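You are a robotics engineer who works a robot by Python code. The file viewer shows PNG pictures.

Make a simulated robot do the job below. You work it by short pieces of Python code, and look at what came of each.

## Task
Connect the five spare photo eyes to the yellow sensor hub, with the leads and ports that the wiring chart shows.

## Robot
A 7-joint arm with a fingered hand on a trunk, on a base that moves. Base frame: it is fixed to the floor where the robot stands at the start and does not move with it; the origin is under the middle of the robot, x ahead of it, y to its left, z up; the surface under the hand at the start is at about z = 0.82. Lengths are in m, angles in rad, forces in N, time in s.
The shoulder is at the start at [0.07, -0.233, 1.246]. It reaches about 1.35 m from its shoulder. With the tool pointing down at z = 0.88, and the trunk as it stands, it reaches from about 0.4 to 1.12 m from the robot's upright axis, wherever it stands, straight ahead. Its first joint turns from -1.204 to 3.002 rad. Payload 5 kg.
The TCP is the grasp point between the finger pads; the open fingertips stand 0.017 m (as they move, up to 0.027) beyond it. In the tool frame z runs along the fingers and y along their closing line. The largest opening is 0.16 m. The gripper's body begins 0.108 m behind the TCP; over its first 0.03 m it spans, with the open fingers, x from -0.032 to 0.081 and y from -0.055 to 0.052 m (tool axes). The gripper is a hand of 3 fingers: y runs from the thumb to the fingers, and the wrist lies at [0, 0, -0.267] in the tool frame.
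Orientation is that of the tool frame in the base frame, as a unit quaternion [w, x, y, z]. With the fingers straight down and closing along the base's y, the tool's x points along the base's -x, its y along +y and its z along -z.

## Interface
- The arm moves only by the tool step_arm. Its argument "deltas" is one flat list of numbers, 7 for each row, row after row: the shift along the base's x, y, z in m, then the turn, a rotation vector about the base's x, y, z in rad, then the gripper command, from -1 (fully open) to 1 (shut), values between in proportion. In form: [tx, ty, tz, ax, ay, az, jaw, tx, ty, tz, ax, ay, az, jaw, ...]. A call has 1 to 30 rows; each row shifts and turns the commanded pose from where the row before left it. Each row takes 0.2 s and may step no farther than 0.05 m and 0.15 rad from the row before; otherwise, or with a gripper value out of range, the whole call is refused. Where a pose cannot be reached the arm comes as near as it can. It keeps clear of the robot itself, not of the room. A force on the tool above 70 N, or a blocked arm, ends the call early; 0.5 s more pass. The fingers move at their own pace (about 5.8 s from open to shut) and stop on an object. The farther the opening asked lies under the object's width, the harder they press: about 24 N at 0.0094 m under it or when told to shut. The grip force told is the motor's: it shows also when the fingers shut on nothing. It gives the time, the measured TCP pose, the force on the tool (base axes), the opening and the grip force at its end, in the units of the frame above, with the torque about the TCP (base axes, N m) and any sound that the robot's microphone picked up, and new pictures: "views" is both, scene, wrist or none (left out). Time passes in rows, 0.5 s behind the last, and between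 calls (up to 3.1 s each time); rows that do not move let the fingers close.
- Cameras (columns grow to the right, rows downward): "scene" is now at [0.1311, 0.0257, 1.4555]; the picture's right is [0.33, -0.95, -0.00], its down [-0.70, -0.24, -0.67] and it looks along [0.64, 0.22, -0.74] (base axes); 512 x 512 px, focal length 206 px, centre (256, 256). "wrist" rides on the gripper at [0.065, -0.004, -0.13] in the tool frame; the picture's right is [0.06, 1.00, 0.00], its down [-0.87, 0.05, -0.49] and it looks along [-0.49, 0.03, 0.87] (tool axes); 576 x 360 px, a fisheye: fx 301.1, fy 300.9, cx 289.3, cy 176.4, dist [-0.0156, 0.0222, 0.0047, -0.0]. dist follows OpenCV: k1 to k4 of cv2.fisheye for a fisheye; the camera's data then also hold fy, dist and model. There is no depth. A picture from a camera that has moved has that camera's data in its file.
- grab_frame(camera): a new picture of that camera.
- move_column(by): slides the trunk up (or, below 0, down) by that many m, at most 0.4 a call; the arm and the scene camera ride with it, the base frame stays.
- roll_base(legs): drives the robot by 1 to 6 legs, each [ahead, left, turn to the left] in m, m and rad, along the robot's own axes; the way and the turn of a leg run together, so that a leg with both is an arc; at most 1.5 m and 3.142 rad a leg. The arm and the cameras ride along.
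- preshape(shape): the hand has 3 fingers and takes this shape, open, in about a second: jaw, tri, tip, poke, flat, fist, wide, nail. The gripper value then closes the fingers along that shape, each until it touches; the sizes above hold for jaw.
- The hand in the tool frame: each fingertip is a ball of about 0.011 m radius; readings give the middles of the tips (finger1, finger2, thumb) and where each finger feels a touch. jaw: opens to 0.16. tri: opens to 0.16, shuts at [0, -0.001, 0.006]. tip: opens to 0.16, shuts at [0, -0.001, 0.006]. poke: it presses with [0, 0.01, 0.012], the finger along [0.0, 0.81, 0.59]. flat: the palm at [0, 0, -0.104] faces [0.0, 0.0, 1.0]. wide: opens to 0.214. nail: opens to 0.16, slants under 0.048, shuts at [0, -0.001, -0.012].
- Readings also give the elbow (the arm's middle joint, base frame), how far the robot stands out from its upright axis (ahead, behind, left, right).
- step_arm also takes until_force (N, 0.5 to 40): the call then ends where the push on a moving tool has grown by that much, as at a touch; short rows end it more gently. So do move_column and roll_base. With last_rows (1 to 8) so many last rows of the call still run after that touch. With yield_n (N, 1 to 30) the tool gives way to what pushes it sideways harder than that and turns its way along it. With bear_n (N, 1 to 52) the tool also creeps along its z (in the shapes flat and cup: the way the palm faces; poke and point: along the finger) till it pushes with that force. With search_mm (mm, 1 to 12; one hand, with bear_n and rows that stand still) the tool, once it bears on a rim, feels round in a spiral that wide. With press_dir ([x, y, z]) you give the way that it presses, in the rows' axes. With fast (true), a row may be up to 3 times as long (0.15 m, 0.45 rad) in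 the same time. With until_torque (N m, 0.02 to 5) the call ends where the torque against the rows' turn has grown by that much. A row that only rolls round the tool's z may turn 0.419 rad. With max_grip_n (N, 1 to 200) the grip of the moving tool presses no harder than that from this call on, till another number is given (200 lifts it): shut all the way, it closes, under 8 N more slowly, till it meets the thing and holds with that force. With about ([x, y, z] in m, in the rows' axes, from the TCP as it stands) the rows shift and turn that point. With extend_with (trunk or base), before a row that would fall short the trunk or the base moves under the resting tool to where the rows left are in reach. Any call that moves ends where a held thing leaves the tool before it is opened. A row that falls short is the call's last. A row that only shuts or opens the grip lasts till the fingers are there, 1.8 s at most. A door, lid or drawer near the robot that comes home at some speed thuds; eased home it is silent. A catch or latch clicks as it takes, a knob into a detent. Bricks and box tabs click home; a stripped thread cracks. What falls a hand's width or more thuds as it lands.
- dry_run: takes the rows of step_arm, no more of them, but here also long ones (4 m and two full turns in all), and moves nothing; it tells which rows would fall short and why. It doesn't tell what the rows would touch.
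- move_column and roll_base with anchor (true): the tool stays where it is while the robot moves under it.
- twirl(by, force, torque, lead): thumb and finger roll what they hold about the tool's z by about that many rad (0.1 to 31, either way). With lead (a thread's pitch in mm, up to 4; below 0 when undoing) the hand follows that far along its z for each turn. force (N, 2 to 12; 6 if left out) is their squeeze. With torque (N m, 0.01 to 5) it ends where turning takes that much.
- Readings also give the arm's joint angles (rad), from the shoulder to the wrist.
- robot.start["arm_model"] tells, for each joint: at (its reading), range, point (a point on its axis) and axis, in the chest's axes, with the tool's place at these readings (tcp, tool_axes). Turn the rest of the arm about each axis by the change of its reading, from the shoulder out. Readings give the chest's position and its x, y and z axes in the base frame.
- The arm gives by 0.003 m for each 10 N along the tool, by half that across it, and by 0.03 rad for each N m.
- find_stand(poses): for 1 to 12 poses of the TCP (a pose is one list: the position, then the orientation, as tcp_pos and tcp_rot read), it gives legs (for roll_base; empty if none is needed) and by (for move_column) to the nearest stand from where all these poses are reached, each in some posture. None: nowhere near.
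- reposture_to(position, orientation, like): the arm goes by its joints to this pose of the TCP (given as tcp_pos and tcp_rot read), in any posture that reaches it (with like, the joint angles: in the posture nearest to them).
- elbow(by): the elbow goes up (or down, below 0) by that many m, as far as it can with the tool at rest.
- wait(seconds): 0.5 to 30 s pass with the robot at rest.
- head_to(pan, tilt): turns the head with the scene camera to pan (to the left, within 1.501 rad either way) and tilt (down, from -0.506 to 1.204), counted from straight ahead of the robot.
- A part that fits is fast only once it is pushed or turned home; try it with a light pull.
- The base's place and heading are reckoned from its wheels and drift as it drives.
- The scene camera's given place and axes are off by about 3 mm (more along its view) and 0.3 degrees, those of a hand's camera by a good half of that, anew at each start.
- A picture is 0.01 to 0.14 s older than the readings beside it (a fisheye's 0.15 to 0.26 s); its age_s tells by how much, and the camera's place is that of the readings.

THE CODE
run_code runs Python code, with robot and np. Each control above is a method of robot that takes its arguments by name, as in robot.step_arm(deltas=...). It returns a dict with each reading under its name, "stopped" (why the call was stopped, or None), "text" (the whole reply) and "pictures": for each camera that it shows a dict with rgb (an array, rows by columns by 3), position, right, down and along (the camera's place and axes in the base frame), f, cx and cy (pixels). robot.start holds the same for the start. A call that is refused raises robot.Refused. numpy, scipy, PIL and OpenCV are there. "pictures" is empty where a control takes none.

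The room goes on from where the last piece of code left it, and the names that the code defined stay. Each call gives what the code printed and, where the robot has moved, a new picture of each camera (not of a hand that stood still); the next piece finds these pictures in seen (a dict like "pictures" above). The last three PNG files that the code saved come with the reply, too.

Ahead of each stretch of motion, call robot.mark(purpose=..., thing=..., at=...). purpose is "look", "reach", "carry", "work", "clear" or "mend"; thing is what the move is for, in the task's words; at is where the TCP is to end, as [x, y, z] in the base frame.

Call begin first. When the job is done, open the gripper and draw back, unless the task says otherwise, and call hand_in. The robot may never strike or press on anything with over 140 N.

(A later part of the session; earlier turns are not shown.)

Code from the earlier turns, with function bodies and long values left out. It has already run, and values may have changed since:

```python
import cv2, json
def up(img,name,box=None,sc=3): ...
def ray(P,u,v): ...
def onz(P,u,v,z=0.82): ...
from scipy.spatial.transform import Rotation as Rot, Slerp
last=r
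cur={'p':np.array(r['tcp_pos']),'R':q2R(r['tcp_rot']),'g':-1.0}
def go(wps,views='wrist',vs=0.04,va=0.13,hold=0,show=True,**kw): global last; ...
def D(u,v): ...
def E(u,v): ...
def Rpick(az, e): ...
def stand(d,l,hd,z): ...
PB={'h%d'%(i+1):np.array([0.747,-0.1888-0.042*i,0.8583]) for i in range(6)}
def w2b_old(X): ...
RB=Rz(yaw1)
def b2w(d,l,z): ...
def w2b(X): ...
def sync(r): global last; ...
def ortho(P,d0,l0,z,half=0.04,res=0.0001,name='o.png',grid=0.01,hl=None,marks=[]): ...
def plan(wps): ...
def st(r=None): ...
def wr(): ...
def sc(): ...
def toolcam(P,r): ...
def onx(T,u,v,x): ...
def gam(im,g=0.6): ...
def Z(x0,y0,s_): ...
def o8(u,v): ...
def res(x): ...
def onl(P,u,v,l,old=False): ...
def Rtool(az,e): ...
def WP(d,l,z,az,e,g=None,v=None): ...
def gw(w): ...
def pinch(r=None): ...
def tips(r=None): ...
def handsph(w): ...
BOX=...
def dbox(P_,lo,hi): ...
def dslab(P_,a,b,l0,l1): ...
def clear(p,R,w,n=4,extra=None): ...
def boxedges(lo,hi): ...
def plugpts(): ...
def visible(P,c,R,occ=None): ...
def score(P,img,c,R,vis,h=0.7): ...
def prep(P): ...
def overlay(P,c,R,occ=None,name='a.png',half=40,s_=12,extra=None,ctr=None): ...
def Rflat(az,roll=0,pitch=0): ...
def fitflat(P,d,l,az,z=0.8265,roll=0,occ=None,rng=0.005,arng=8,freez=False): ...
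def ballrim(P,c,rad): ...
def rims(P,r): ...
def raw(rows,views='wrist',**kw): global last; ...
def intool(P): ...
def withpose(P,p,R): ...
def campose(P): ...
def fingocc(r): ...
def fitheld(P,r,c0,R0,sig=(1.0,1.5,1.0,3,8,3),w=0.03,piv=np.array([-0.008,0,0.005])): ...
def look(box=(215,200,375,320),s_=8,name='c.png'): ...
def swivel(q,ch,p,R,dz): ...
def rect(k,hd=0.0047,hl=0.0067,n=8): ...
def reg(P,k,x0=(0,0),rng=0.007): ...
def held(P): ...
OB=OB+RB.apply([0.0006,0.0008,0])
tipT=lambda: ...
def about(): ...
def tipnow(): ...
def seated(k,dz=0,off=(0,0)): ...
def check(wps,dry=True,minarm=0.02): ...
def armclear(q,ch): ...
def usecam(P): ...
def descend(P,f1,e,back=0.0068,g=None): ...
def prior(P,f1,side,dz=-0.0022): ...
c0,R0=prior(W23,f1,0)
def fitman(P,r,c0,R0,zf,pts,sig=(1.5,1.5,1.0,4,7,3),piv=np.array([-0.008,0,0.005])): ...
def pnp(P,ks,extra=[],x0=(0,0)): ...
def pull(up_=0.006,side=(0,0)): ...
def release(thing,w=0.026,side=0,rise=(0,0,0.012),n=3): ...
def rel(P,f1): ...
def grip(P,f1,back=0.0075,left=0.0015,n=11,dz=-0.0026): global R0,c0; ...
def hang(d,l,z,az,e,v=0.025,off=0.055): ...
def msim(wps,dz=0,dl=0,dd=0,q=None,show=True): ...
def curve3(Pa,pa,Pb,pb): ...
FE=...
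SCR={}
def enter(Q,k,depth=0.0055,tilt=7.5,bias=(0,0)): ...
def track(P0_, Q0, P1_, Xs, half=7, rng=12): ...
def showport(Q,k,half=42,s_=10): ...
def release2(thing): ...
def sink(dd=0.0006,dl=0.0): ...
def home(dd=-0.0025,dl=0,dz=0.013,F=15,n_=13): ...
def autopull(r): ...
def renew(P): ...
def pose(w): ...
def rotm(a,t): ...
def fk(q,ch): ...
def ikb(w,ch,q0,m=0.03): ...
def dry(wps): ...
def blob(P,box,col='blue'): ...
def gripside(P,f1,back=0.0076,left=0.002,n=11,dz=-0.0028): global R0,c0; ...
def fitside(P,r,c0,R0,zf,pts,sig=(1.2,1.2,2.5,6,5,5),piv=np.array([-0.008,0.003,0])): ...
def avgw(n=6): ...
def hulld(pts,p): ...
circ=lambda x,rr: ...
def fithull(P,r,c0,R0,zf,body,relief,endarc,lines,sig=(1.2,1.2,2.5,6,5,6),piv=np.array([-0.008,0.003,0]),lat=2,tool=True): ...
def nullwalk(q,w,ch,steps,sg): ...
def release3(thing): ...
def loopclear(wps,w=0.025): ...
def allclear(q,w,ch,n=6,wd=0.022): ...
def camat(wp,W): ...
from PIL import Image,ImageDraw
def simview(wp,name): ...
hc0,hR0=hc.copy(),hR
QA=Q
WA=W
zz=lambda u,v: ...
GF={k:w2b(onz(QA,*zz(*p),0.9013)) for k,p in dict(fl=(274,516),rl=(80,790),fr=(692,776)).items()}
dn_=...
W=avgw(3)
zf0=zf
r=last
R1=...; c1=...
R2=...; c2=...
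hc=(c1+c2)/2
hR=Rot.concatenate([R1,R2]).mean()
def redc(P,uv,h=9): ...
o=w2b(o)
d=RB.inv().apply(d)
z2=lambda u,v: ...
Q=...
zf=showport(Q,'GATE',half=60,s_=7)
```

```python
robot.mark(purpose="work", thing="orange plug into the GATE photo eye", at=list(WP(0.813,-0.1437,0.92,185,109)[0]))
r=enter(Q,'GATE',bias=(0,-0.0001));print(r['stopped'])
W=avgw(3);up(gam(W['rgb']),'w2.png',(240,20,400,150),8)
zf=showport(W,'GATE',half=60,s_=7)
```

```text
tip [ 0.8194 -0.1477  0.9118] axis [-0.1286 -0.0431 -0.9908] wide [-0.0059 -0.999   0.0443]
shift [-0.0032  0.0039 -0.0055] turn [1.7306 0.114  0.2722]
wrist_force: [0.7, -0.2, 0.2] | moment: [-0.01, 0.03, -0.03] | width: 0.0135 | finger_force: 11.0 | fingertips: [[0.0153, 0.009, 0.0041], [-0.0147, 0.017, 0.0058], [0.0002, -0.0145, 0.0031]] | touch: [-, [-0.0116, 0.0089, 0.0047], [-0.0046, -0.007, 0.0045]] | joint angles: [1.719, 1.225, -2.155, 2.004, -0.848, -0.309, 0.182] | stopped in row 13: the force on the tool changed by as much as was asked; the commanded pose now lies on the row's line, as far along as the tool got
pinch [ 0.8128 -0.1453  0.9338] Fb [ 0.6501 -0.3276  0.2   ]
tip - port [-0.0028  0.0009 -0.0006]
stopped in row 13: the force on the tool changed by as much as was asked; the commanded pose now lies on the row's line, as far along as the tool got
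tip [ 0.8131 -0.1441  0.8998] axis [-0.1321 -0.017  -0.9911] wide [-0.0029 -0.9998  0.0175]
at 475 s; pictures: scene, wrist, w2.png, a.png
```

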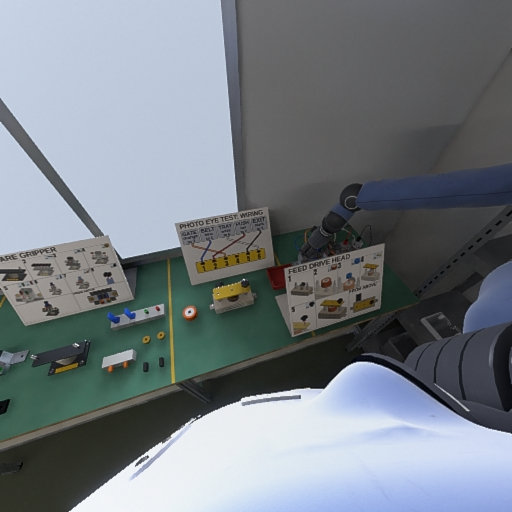

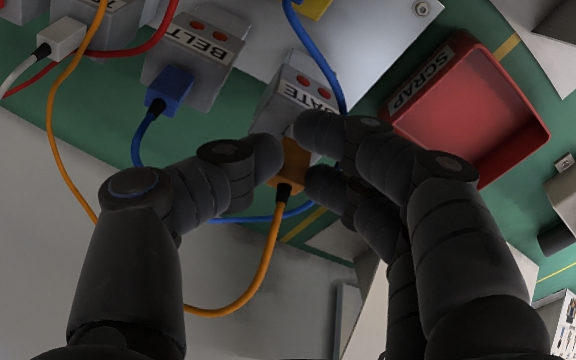

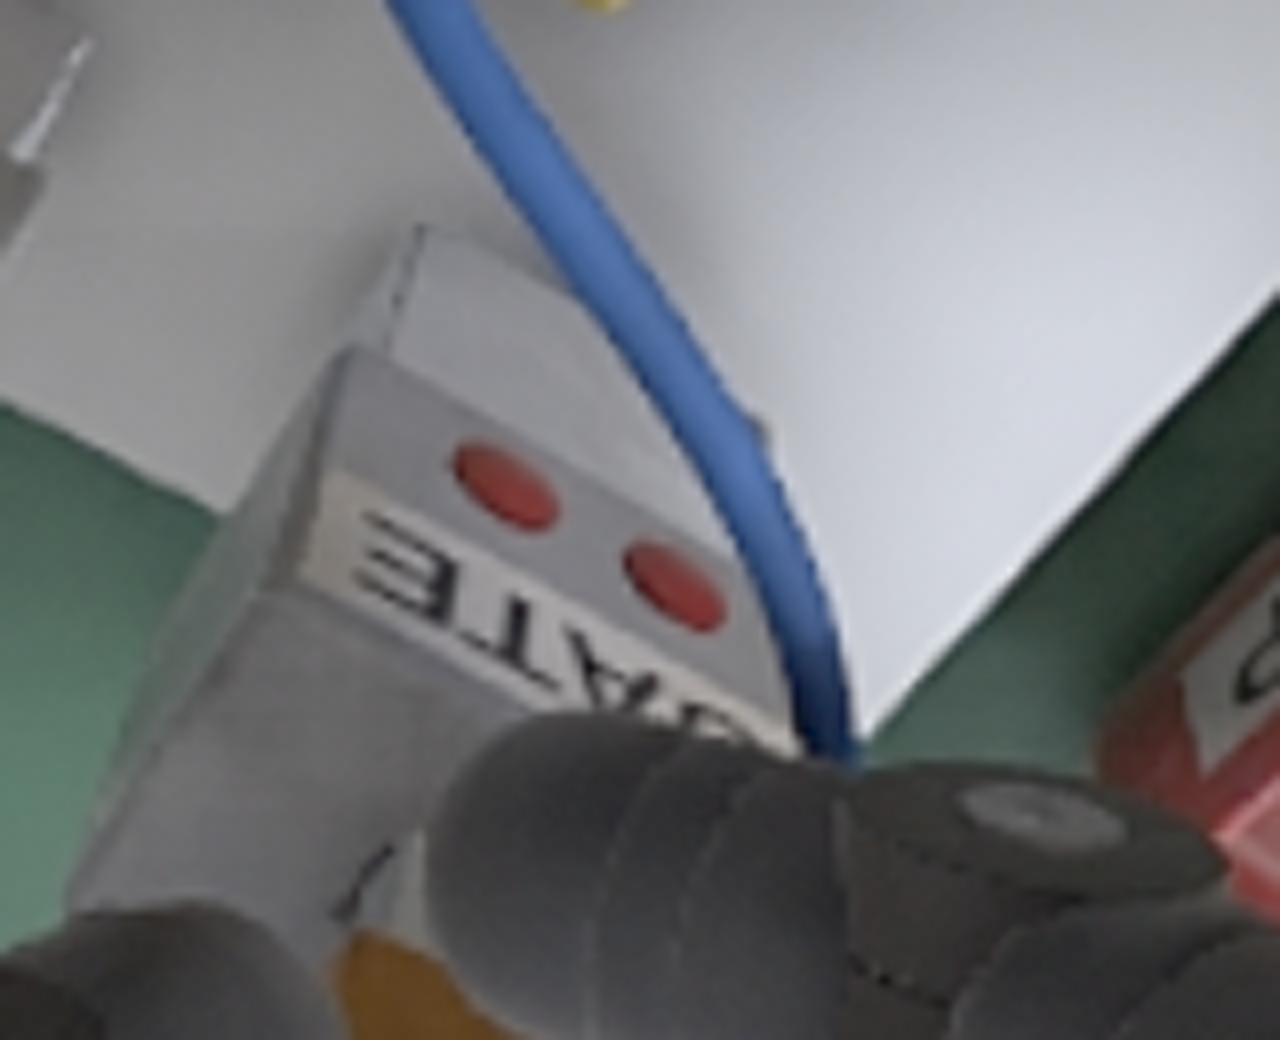

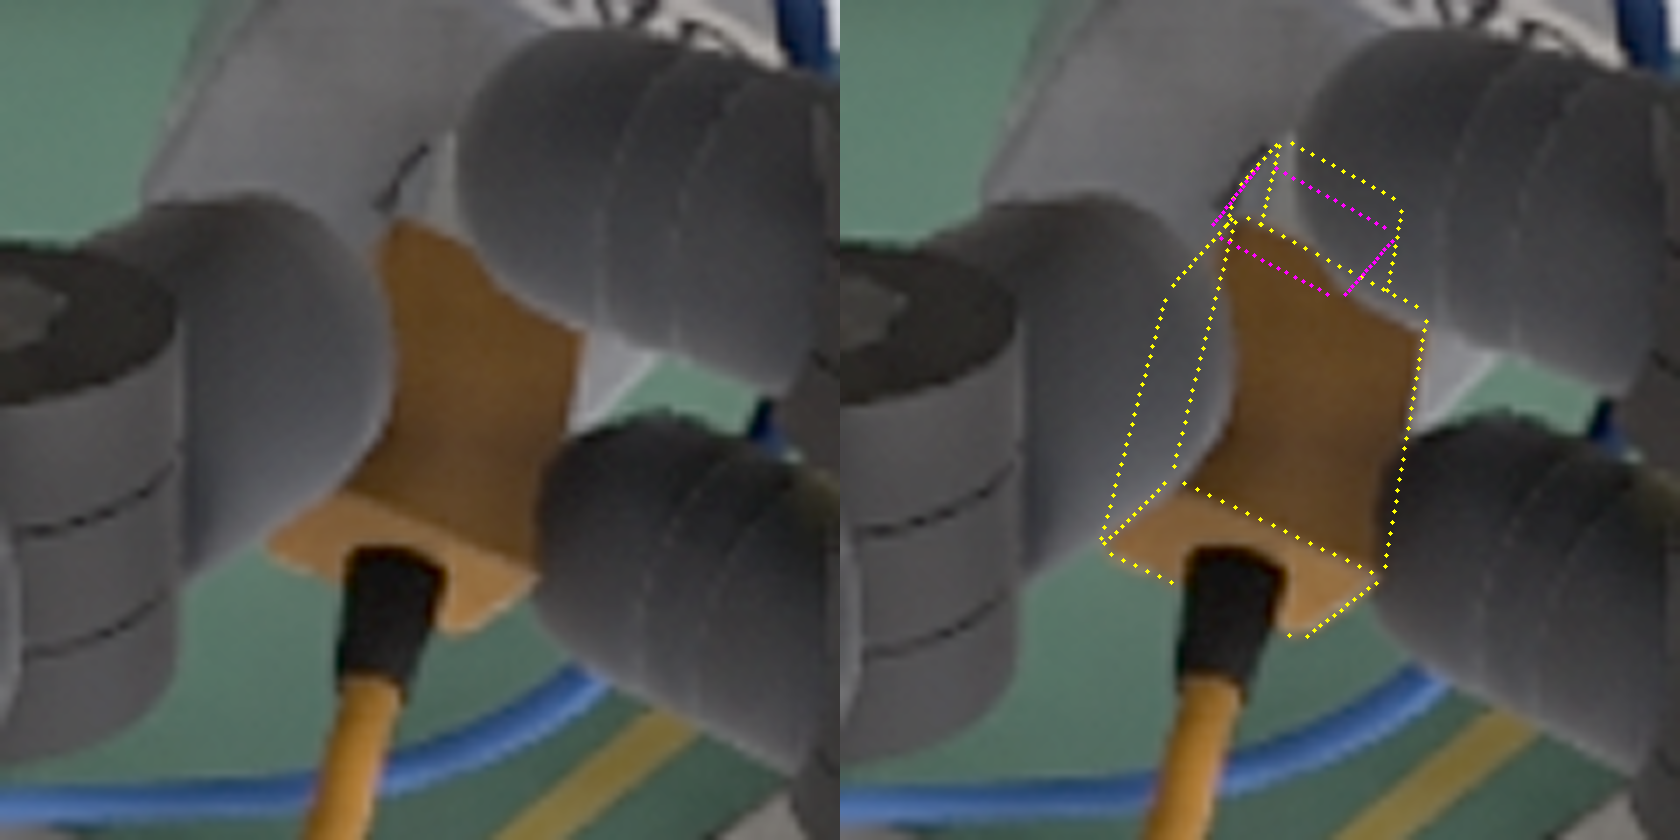

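```python
Q=pnp(W,[],extra=[(GF['fl'],z2(274,588)),(GF['rl'],z2(60,905)),(GF['lens'],redc(W,z2(505,485))),(SCR['FL'],np.array([421.5,7.8]))])
p_,R_t=campose(Q);X_,_=rect('GATE',n=14);tp,Rp=held(Q);print(tp-PB['GATE'])
overlay(Q,p_+R_t.apply(hc),R_t*hR,None,half=20,s_=21,extra=RB.apply(X_)+OB,ctr=b2w(*(PB['GATE']+[0,-0.005,0])));
```

```text
cam shift [ 0.0024  0.0021 -0.    ] rot [-0.0024 -0.0037  0.0024] res [ 0.6 -0.1 -0.1  0.8 -0.1 -0.5 -0.5 -0.1]
tip [ 0.8158 -0.1422  0.9   ] axis [-0.1289 -0.0203 -0.9915] wide [-0.0006 -0.9998  0.0205]
[-0.0004  0.0015 -0.0013]
at 475 s; pictures: a.png
```

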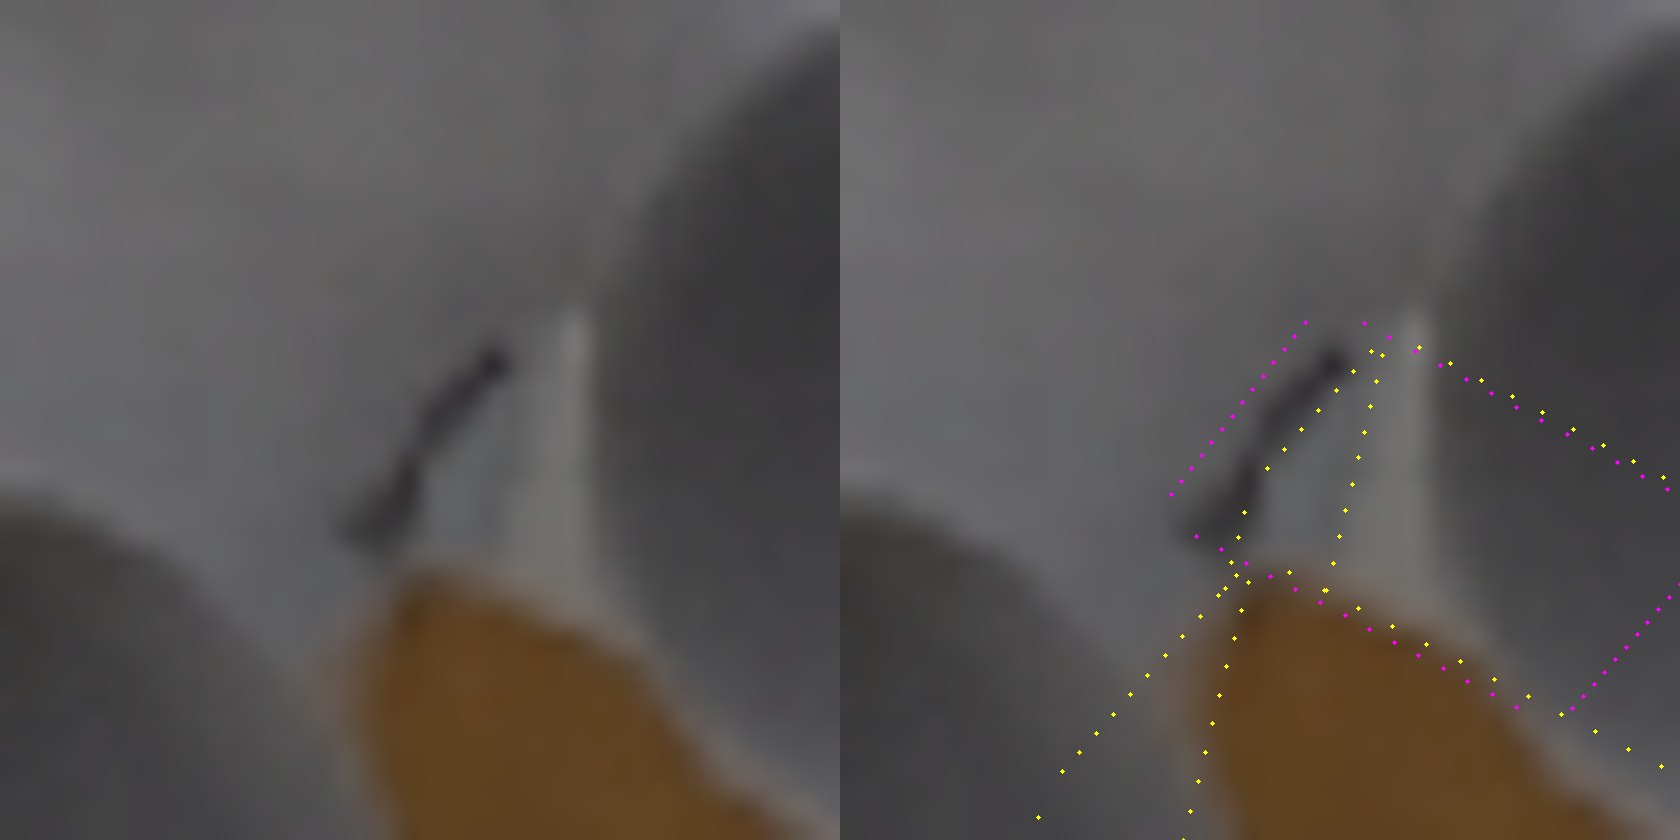

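```python
g=cur['g']
r=raw([[0.0011,-0.0002,0.0004,0,0,0,g],[0.0011,-0.0002,0,0,0,0,g],[0,0,0,0,0,0,g]]+[[0,0,-0.001,0,0,0,g]]*6,until_force=3);print(r['stopped'],tipnow()-PB['GATE'])
W=avgw(3);up(gam(W['rgb']),'w2.png',(240,20,400,150),8)
zf=showport(W,'GATE',half=60,s_=7)
```

```text
wrist_force: [0.4, 0.4, 0.9] | moment: [0.0, -0.05, -0.03] | width: 0.0135 | finger_force: 11.4 | fingertips: [[0.0153, 0.009, 0.0041], [-0.0147, 0.017, 0.0058], [0.0002, -0.0145, 0.0031]] | touch: [-, [-0.0111, 0.0097, 0.0055], [-0.0042, -0.0061, 0.0048]] | joint angles: [1.712, 1.222, -2.152, 1.997, -0.843, -0.309, 0.178] | stopped in row 9: the force on the tool changed by as much as was asked; the commanded pose now lies on the row's line, as far along as the tool got
pinch [ 0.8144 -0.1464  0.9315] Fb [0.4678 0.318  0.9   ]
stopped in row 9: the force on the tool changed by as much as was asked; the commanded pose now lies on the row's line, as far along as the tool got [-0.0012 -0.0002 -0.0029]
tip [ 0.8167 -0.1432  0.8975] axis [-0.1307 -0.016  -0.9913] wide [-0.0038 -0.9999  0.0166]
at 478 s; pictures: scene, wrist, w2.png, a.png
```

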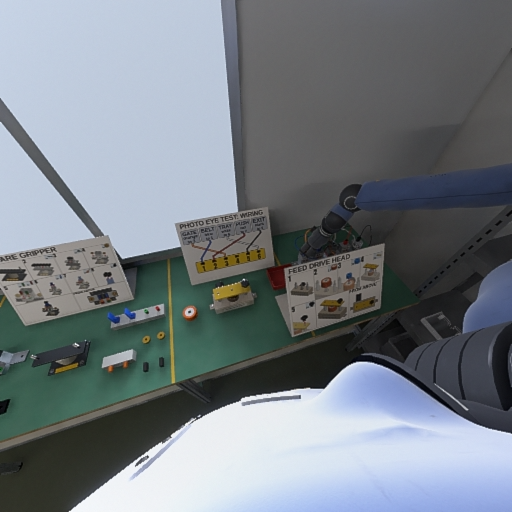

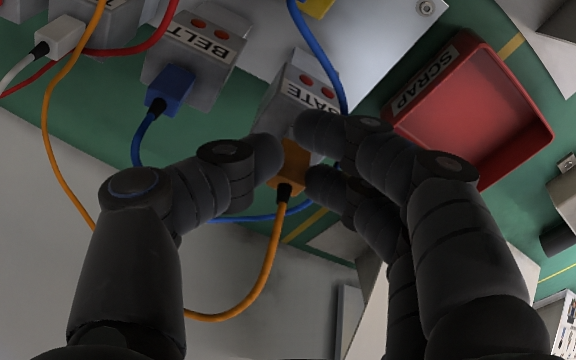

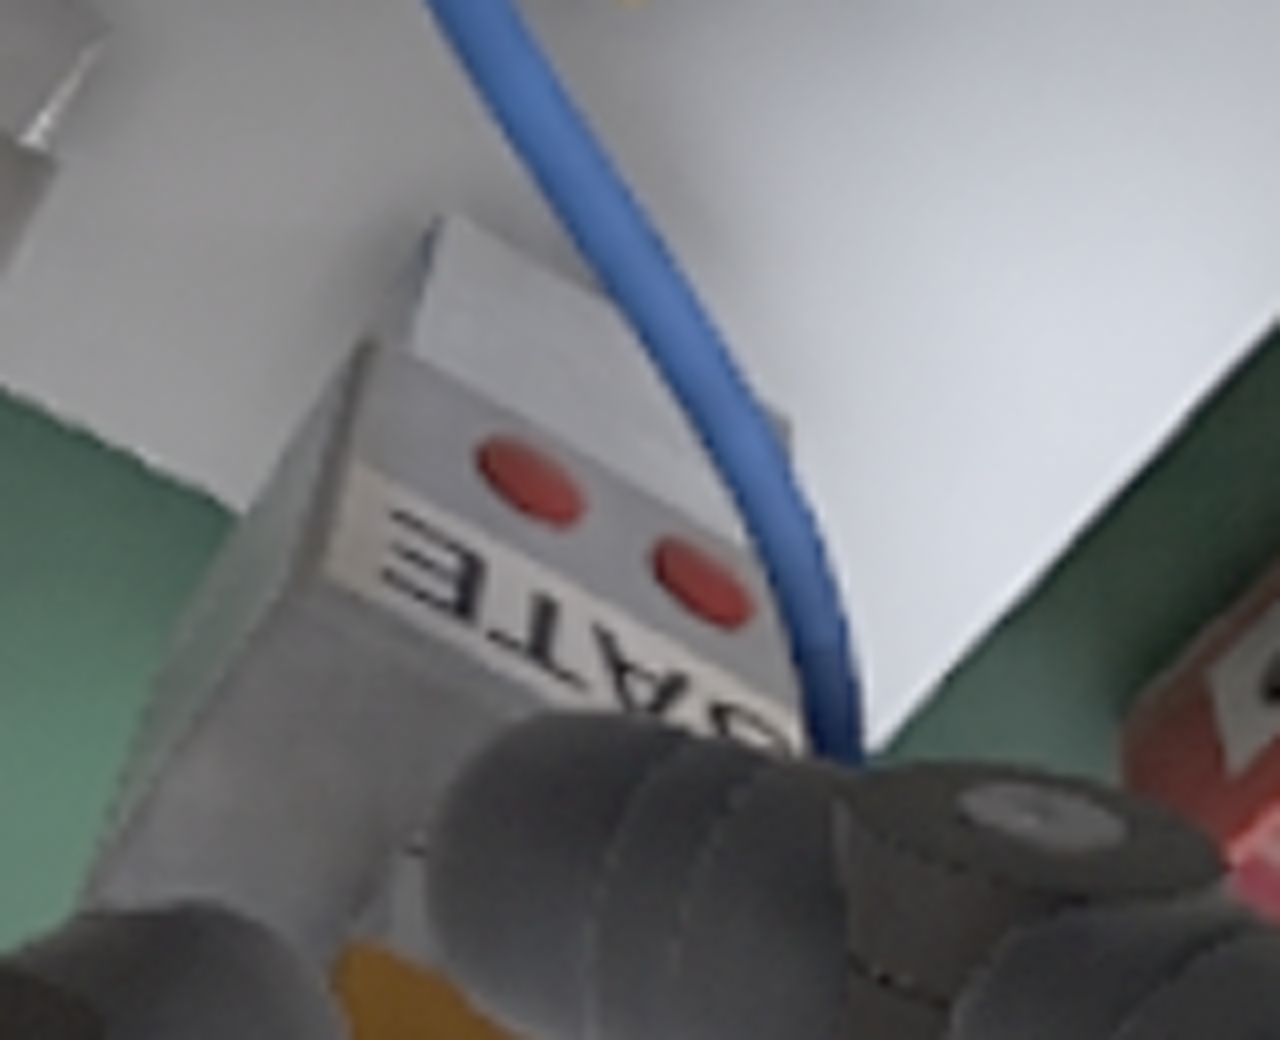

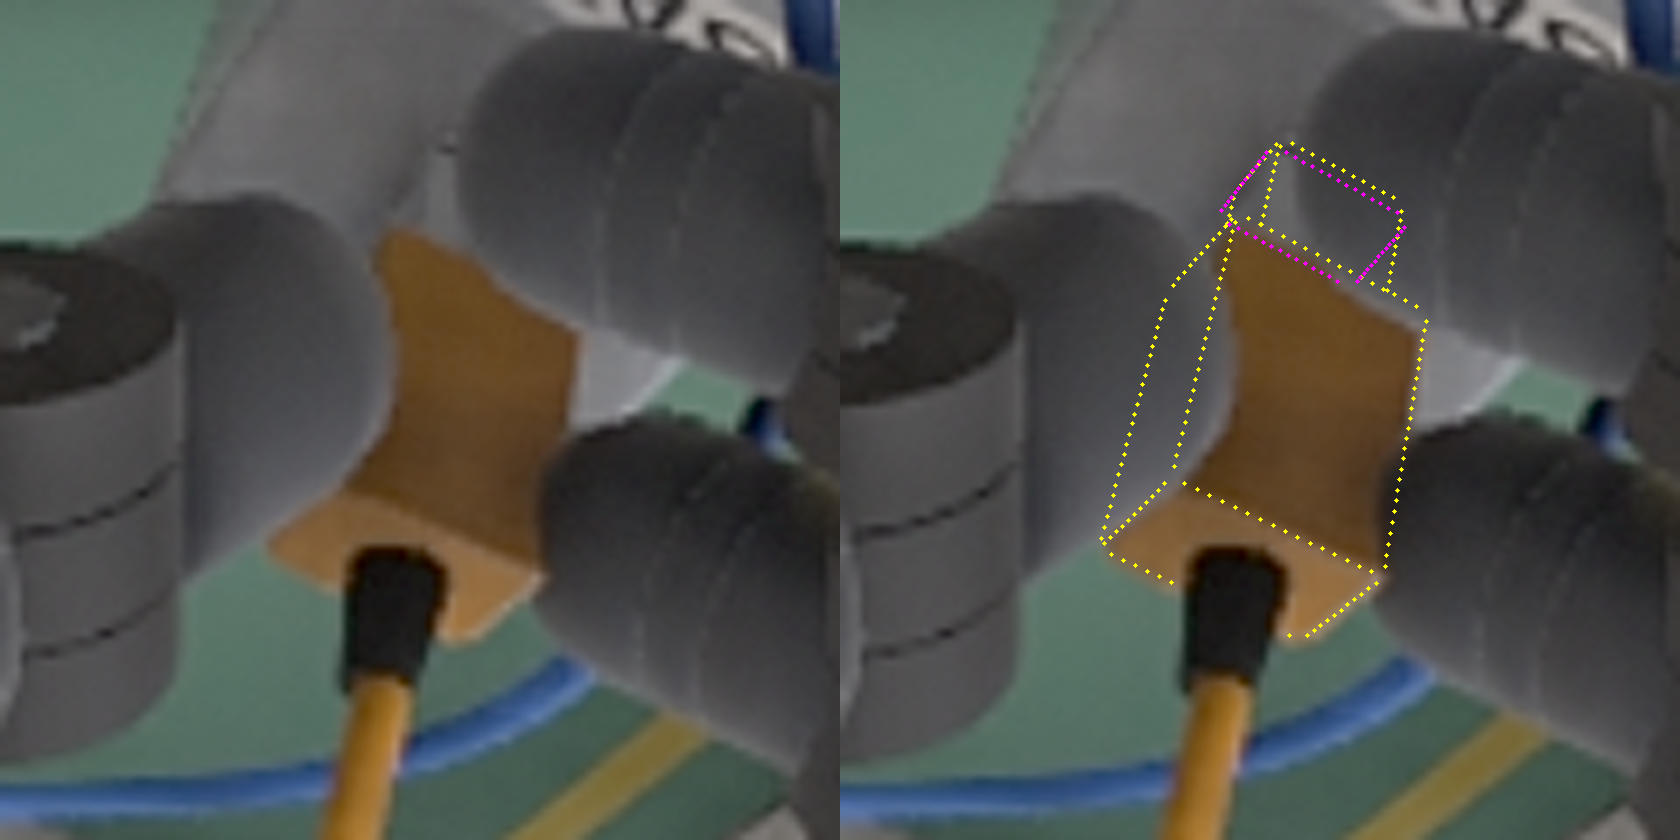

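```python
W=avgw(6)
A=W['rgb'][108:152,270:314].astype(float);A=np.clip((A-A.min())/(np.percentile(A,99)-A.min()),0,1)**0.9*255
Image.fromarray(cv2.resize(A.astype(np.uint8),None,fx=20,fy=20,interpolation=cv2.INTER_CUBIC)).save('w2.png')
Q=pnp(W,[],extra=[(GF['fl'],z2(300,586)),(GF['lens'],redc(W,z2(530,480))),(SCR['FL'],np.array([424.8,7.2]))])
p_,R_t=campose(Q);tp,Rp=held(Q);print(tp-PB['GATE'])
overlay(Q,p_+R_t.apply(hc),R_t*hR,None,half=20,s_=21,extra=RB.apply(X_)+OB,ctr=b2w(*(PB['GATE']+[0,-0.005,0])));
```

```text
cam shift [0.0014 0.0002 0.0001] rot [-0.0023 -0.001   0.0019] res [ 0.3  0.3 -0.2 -0.  -0.2 -0.3]
tip [ 0.8181 -0.1432  0.8976] axis [-0.1301 -0.0187 -0.9913] wide [-0.0019 -0.9998  0.0191]
[ 0.0019  0.0005 -0.0037]
at 478 s; pictures: w2.png, a.png
```

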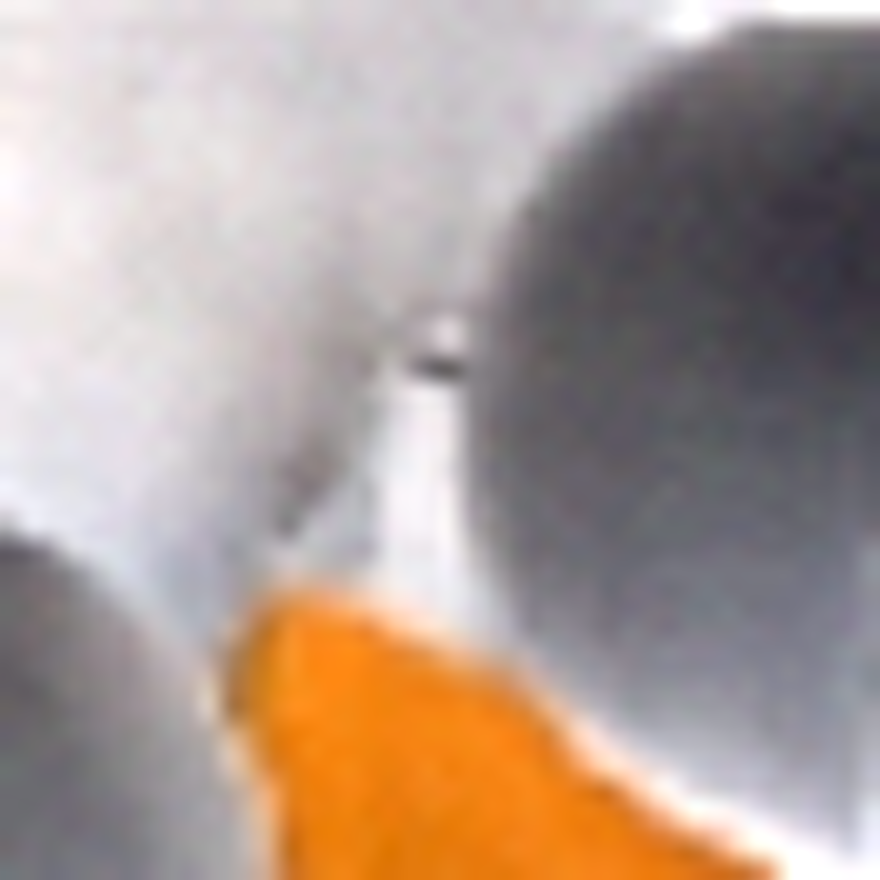

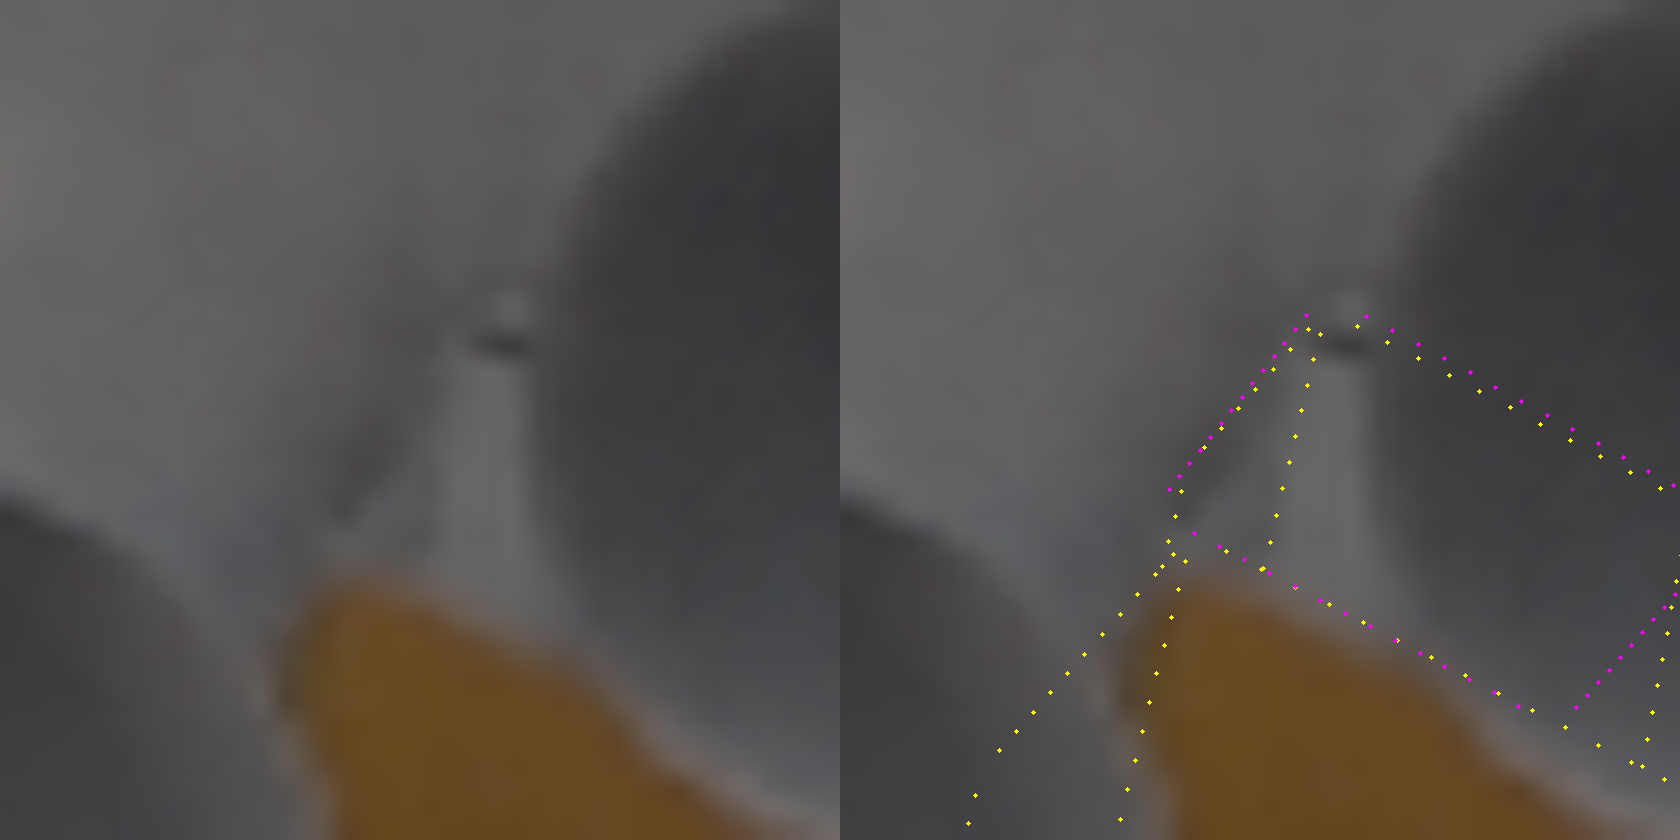

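```python
r=sink(-0.0012,0.0005);print(r['stopped'],tipnow()-PB['GATE'])
W=avgw(3)
zf=showport(W,'GATE',half=60,s_=7)
```

```text
wrist_force: [0.6, 0.3, 3.4] | mean force: [0.53, 0.34, 3.15] | moment: [0.07, -0.04, -0.02] | width: 0.0136 | finger_force: 11.7 | fingertips: [[0.0153, 0.009, 0.0041], [-0.0147, 0.017, 0.0058], [0.0002, -0.0145, 0.0031]] | touch: [-, [-0.0121, 0.0092, 0.004], [-0.0039, -0.0058, 0.0038]] | joint angles: [1.709, 1.223, -2.152, 1.998, -0.84, -0.314, 0.176]
pinch [ 0.8141 -0.1466  0.9303] Fb [0.6456 0.1823 3.4   ]
sank 0.0012000000000000899
None [-0.0015 -0.0005 -0.0041]
tip [ 0.8143 -0.1448  0.8964] axis [-0.1297 -0.0184 -0.9914] wide [-0.0038 -0.9998  0.019 ]
at 479 s; pictures: scene, wrist, a.png
```

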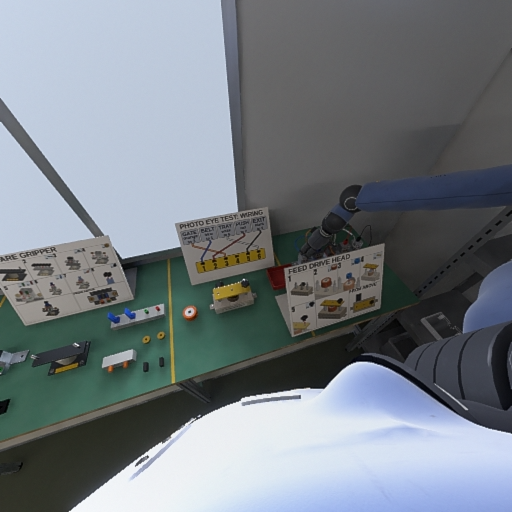

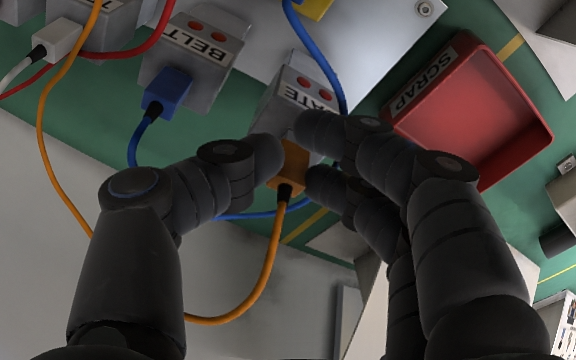

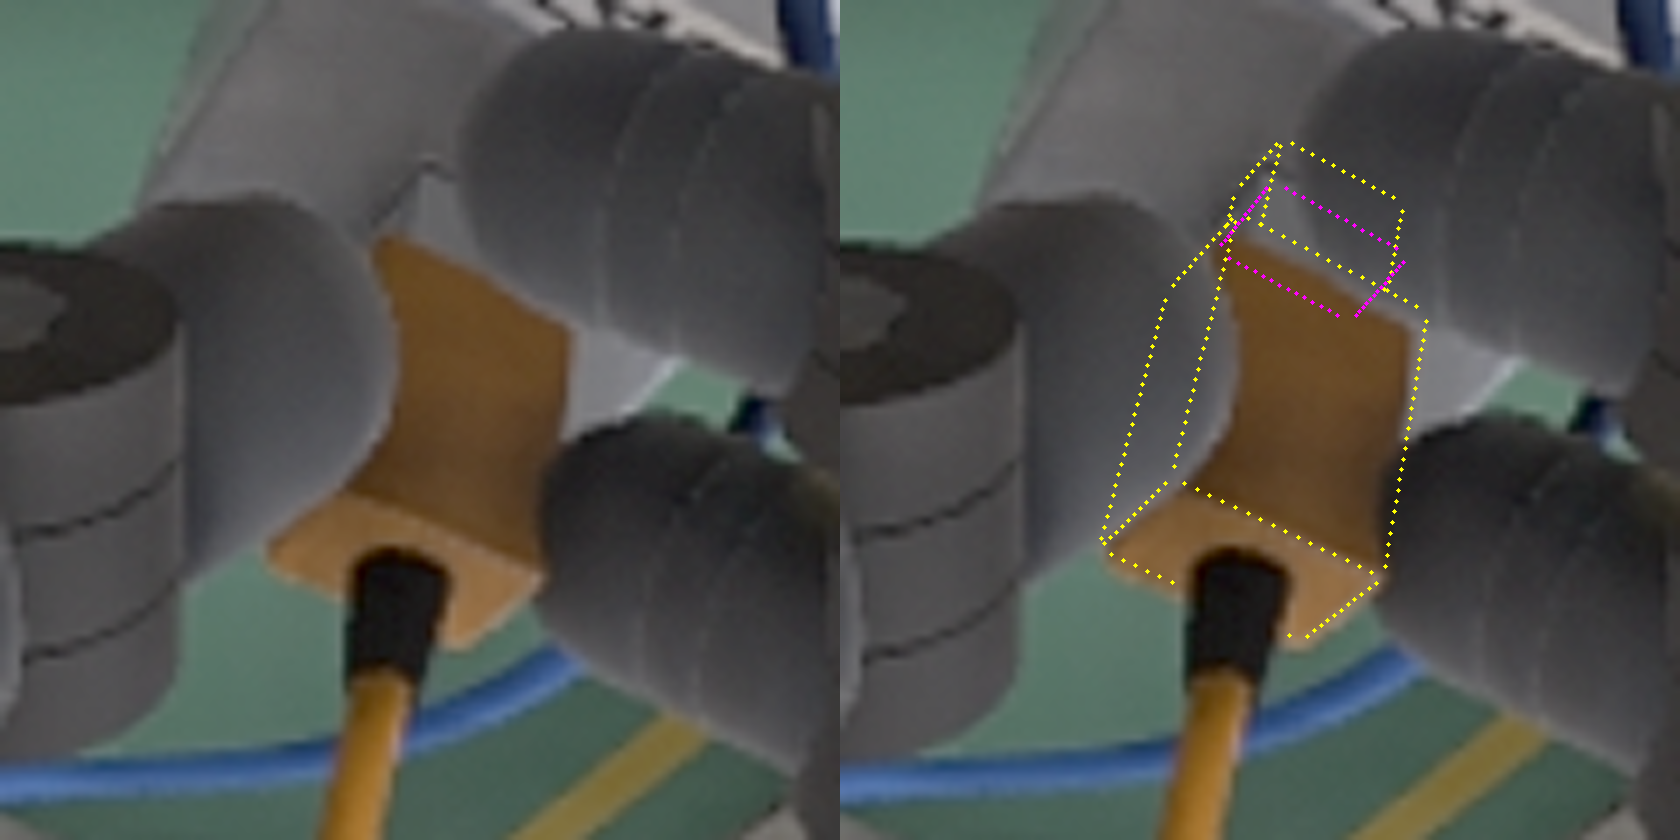

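```python
zf0=zf;r=last
c1,R1=fitman(W,r,c0,R0,zf0,[('rbl',262,555),('rbr',467,652),('ftl',385,230),('rtr',550,577),('rear',355,489),('rear',520,562),('right',573,340),('right',567,420),('axis',384,678),('rearb',325,591),('front',480,279)])
c2,R2=fithull(W,r,c0,R0,zf0,[(420,246),(480,279),(520,302),(573,340),(567,420),(290,575),(335,595),(450,644),(495,628),(525,601)],[(352,590),(346,660),(446,605),(434,665)],[],[('rear',355,489),('rear',520,562)],sig=(1.5,1.5,1.0,4,8,3),piv=np.array([-0.008,0,0.005]),lat=1)
hc=(c1+c2)/2;hR=Rot.concatenate([R1,R2]).mean()
Q=pnp(W,[],extra=[(GF['lens'],redc(W,(303,81))),(SCR['FL'],np.array([423.8,7.8])),(PB['GATE']+[-0.0045,-0.0065,0],np.array(zf0(425,160)))])
zf=showport(Q,'GATE',half=60,s_=7);p_,R_t=campose(Q);print('pinch cam - port',w2b(p_+R_t.apply(hc+hR.apply([-0.008,0,0])))-PB['GATE'])
```

```text
[ 0.1 -0.4  0.9  4.2  7.7  1. ] tip [-0.002   0.0025  0.0377] res [ 0.3  0.9 -0.5  1.2  0.1  0.1 -0.4 -0.1 -0.2 -0.3 -0.4  0.1 -0.6  0.2 -0.1  0.2 -0.3]
[-0.3 -0.6  0.9  4.9  6.2  1.7] [1.2 1.  0.8] tip [-0.0012  0.0025  0.0371] sd [0.0006 0.0005 0.0009] angsd [1.3 1.4 0.6] res [ 0.5  1.2  0.2 -0.9 -0.6  0.4  0.1  0.3  0.   0.3  0.2  0.1  0.5 -0.5  0.9 -0.   0.4]
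cam shift [ 0.0026  0.0021 -0.0012] rot [ 0.0012 -0.0006 -0.0002] res [ 0.1  0.4 -0.   0.  -0.1 -0.4]
tip [ 0.8198 -0.1425  0.8959] axis [-0.0477 -0.0237 -0.9986] wide [ 0.0124 -0.9997  0.0231]
pinch cam - port [0.0052 0.002  0.0276]
at 479 s; pictures: a.png
```

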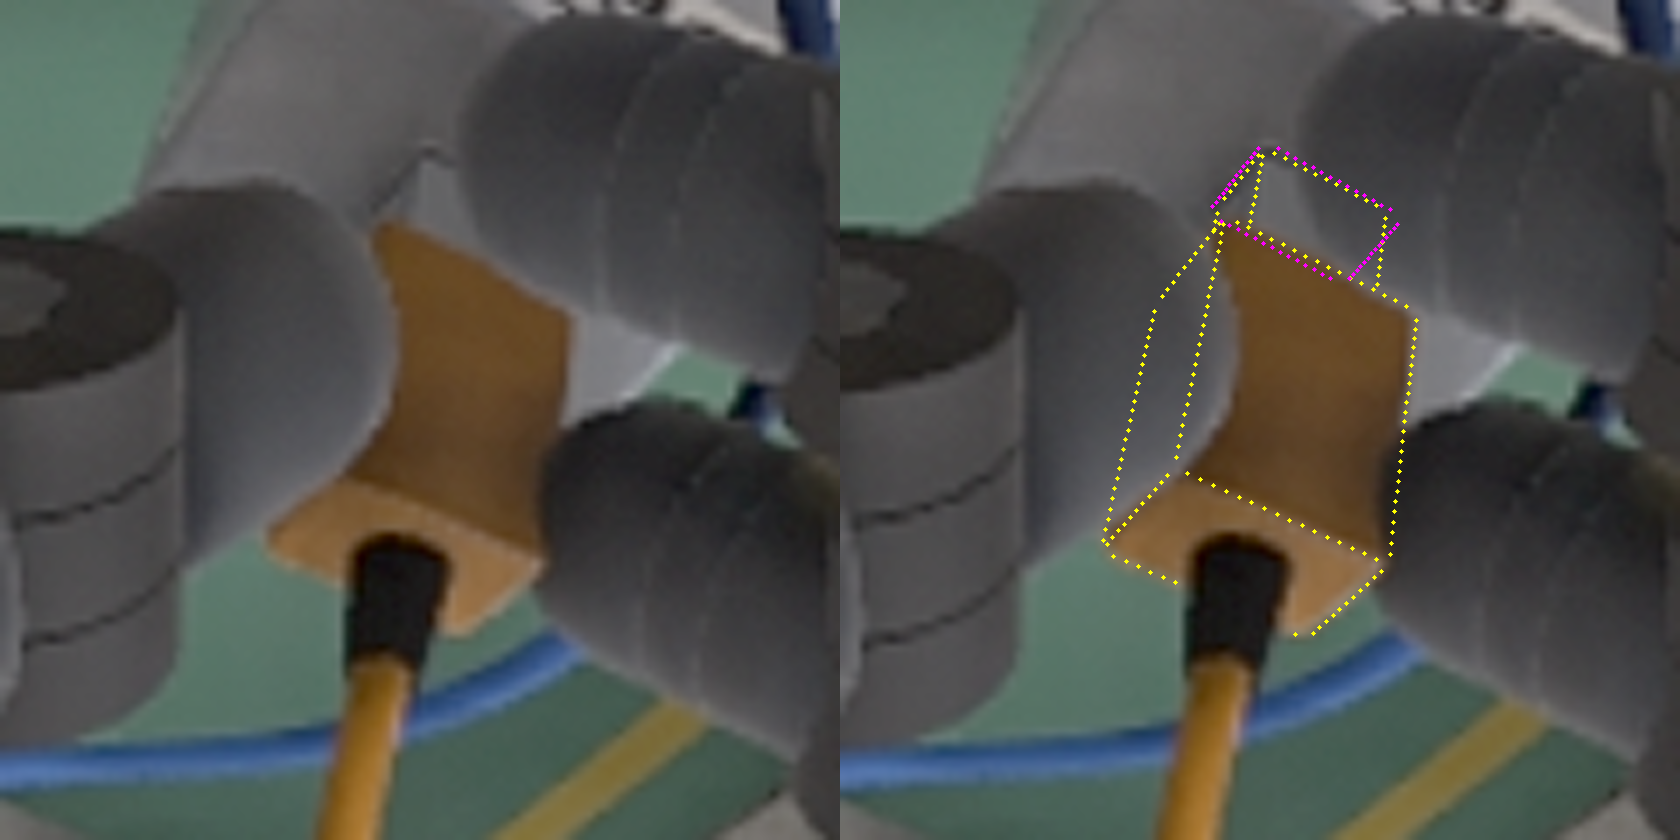

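```python
r=home(dd=-0.0012,dl=-0.0003,dz=0.014,F=10,n_=13);print(r['stopped'],r.get('heard'),tipnow()-PB['GATE'])
W=avgw(3);zf=showport(W,'GATE',half=60,s_=7)
```

```text
wrist_force: [-2.8, -1.4, 12.8] | mean force: [-2.69, -1.43, 11.83] | moment: [0.1, -0.11, 0.0] | width: 0.0117 | finger_force: 13.1 | fingertips: [[0.0149, 0.0063, 0.0039], [-0.0147, 0.017, 0.0058], [0.0, -0.0146, 0.003]] | touch: [-, [-0.0116, 0.0103, 0.0056], [-0.0034, -0.0067, 0.0031]] | joint angles: [1.686, 1.222, -2.152, 1.99, -0.815, -0.321, 0.164] | heard: snap
pinch [ 0.8121 -0.1464  0.9192] Fb [-3.0127 -0.8507 12.8   ]
None snap [-0.0006 -0.0001 -0.0145]
tip [ 0.816  -0.1446  0.8869] axis [-0.044  -0.0211 -0.9988] wide [ 0.0096 -0.9997  0.0207]
at 483 s; pictures: scene, wrist, a.png
```

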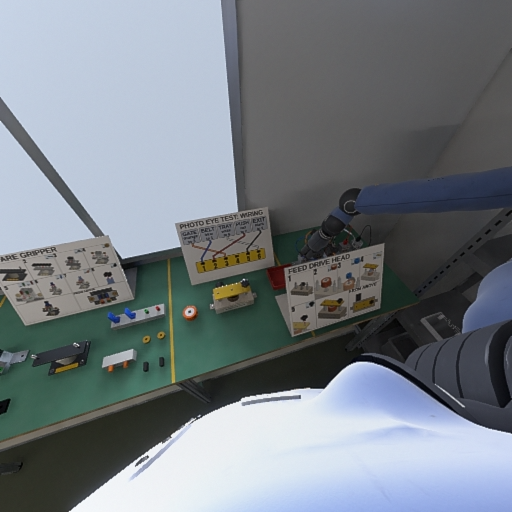

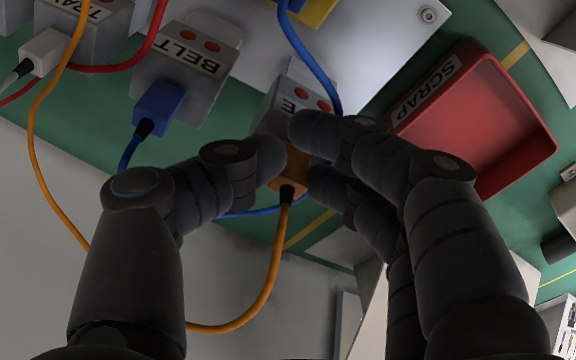

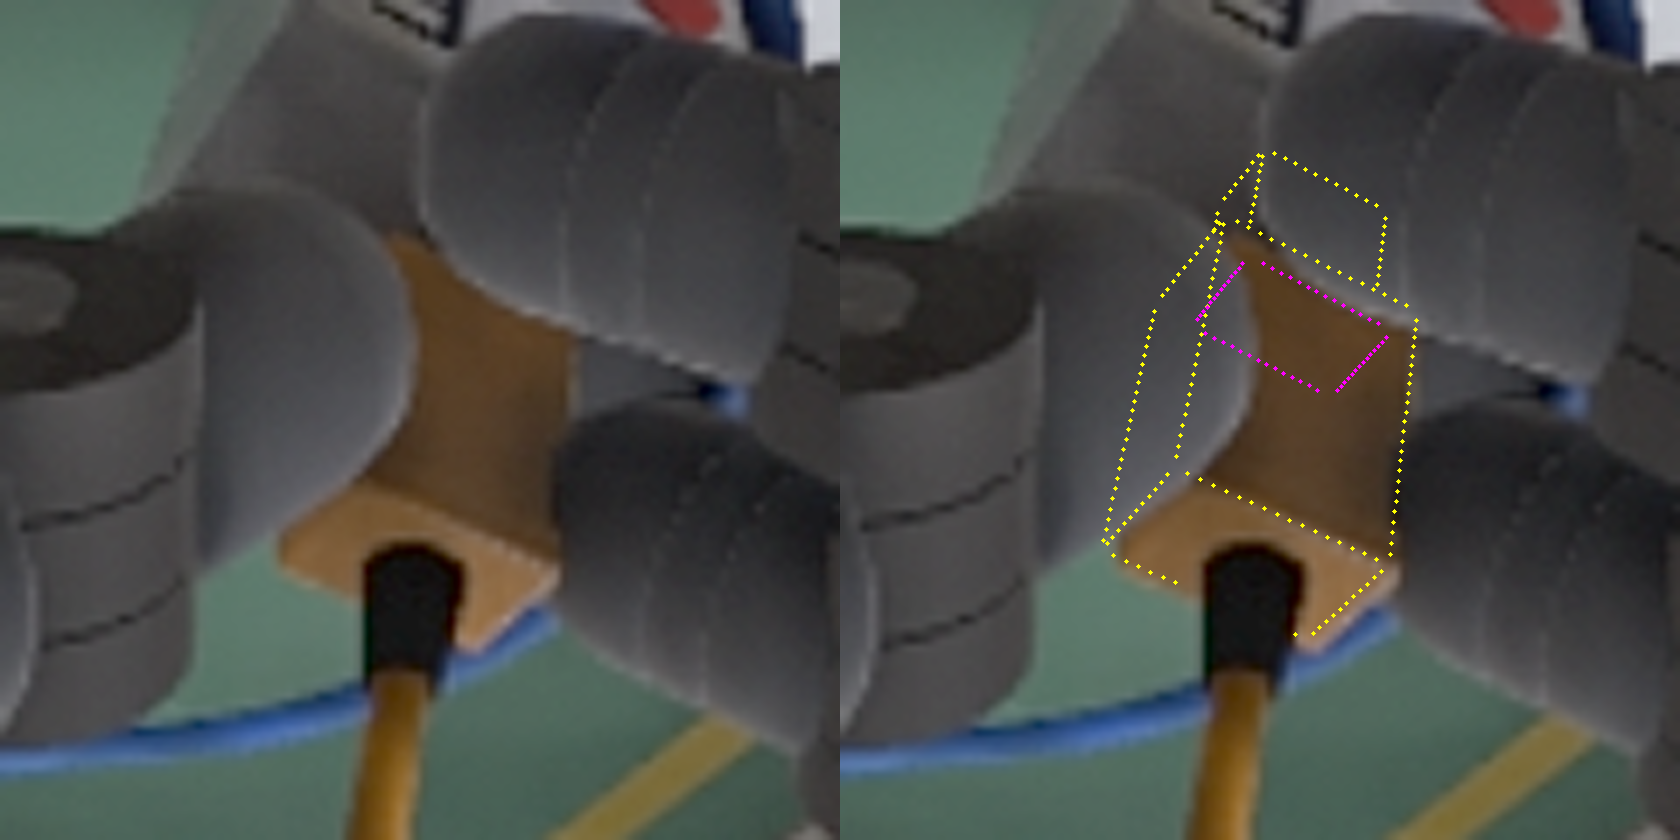

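```python
r=pull(0.0018+12/2100,(0.0,0));print(r.get('heard'),tipnow()-PB['GATE'])
```

```text
wrist_force: [-1.3, 0.0, -3.2] | mean force: [-0.73, -0.61, -2.56] | moment: [0.02, 0.03, 0.01] | width: 0.0107 | finger_force: 12.6 | fingertips: [[0.0149, 0.0063, 0.0039], [-0.015, 0.0183, 0.0067], [0.0, -0.0146, 0.003]] | touch: [-, [-0.0119, 0.01, 0.006], [-0.0039, -0.0062, 0.0039]] | joint angles: [1.689, 1.222, -2.149, 1.993, -0.829, -0.318, 0.169]
pinch [ 0.8125 -0.146   0.9214] Fb [-1.277   0.2435 -3.2   ]
None [-0.0004  0.0002 -0.0124]
at 485 s; pictures: scene, wrist
```

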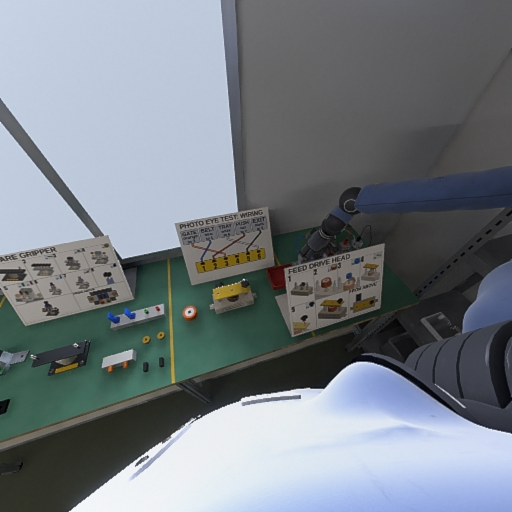

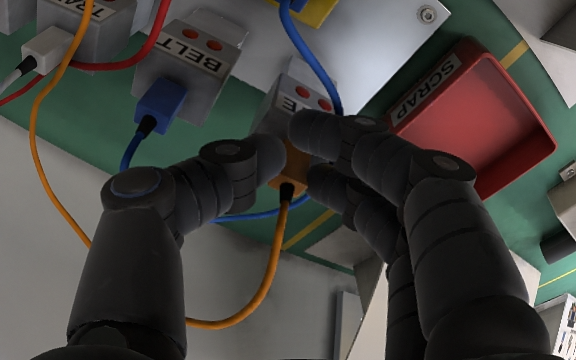

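```python
BOX['plugGATE']=((0.81,-0.153,0.9),(0.823,-0.135,0.94))
r=release("orange plug in the GATE photo eye",w=0.024,rise=(-0.0025,-0.0003,0.017),n=6);print(r['stopped'],r.get('heard'));st()
W=wr();up(gam(W['rgb']),'w.png',(0,0,576,360),2.5);P=look((250,170,390,290),8)
```

```text
wrist_force: [0.7, 0.6, 0.4] | moment: [-0.02, 0.04, 0.01] | width: 0.023 | finger_force: 0.0 | fingertips: [[0.0153, 0.0228, 0.0058], [-0.0157, 0.0218, 0.0059], [0.0, -0.0242, 0.0058]] | joint angles: [1.834, 1.295, -2.075, 2.098, -1.037, -0.253, 0.244]
pinch [ 0.797  -0.1483  1.0232] Fb [0.8    0.4583 0.4   ]
None None
bench tcp [ 0.7881 -0.1509  1.0258] elbow [ 0.3696 -0.4489  1.4824] chest z 1.4507
at 487 s; pictures: scene, wrist, w.png, c.png
```

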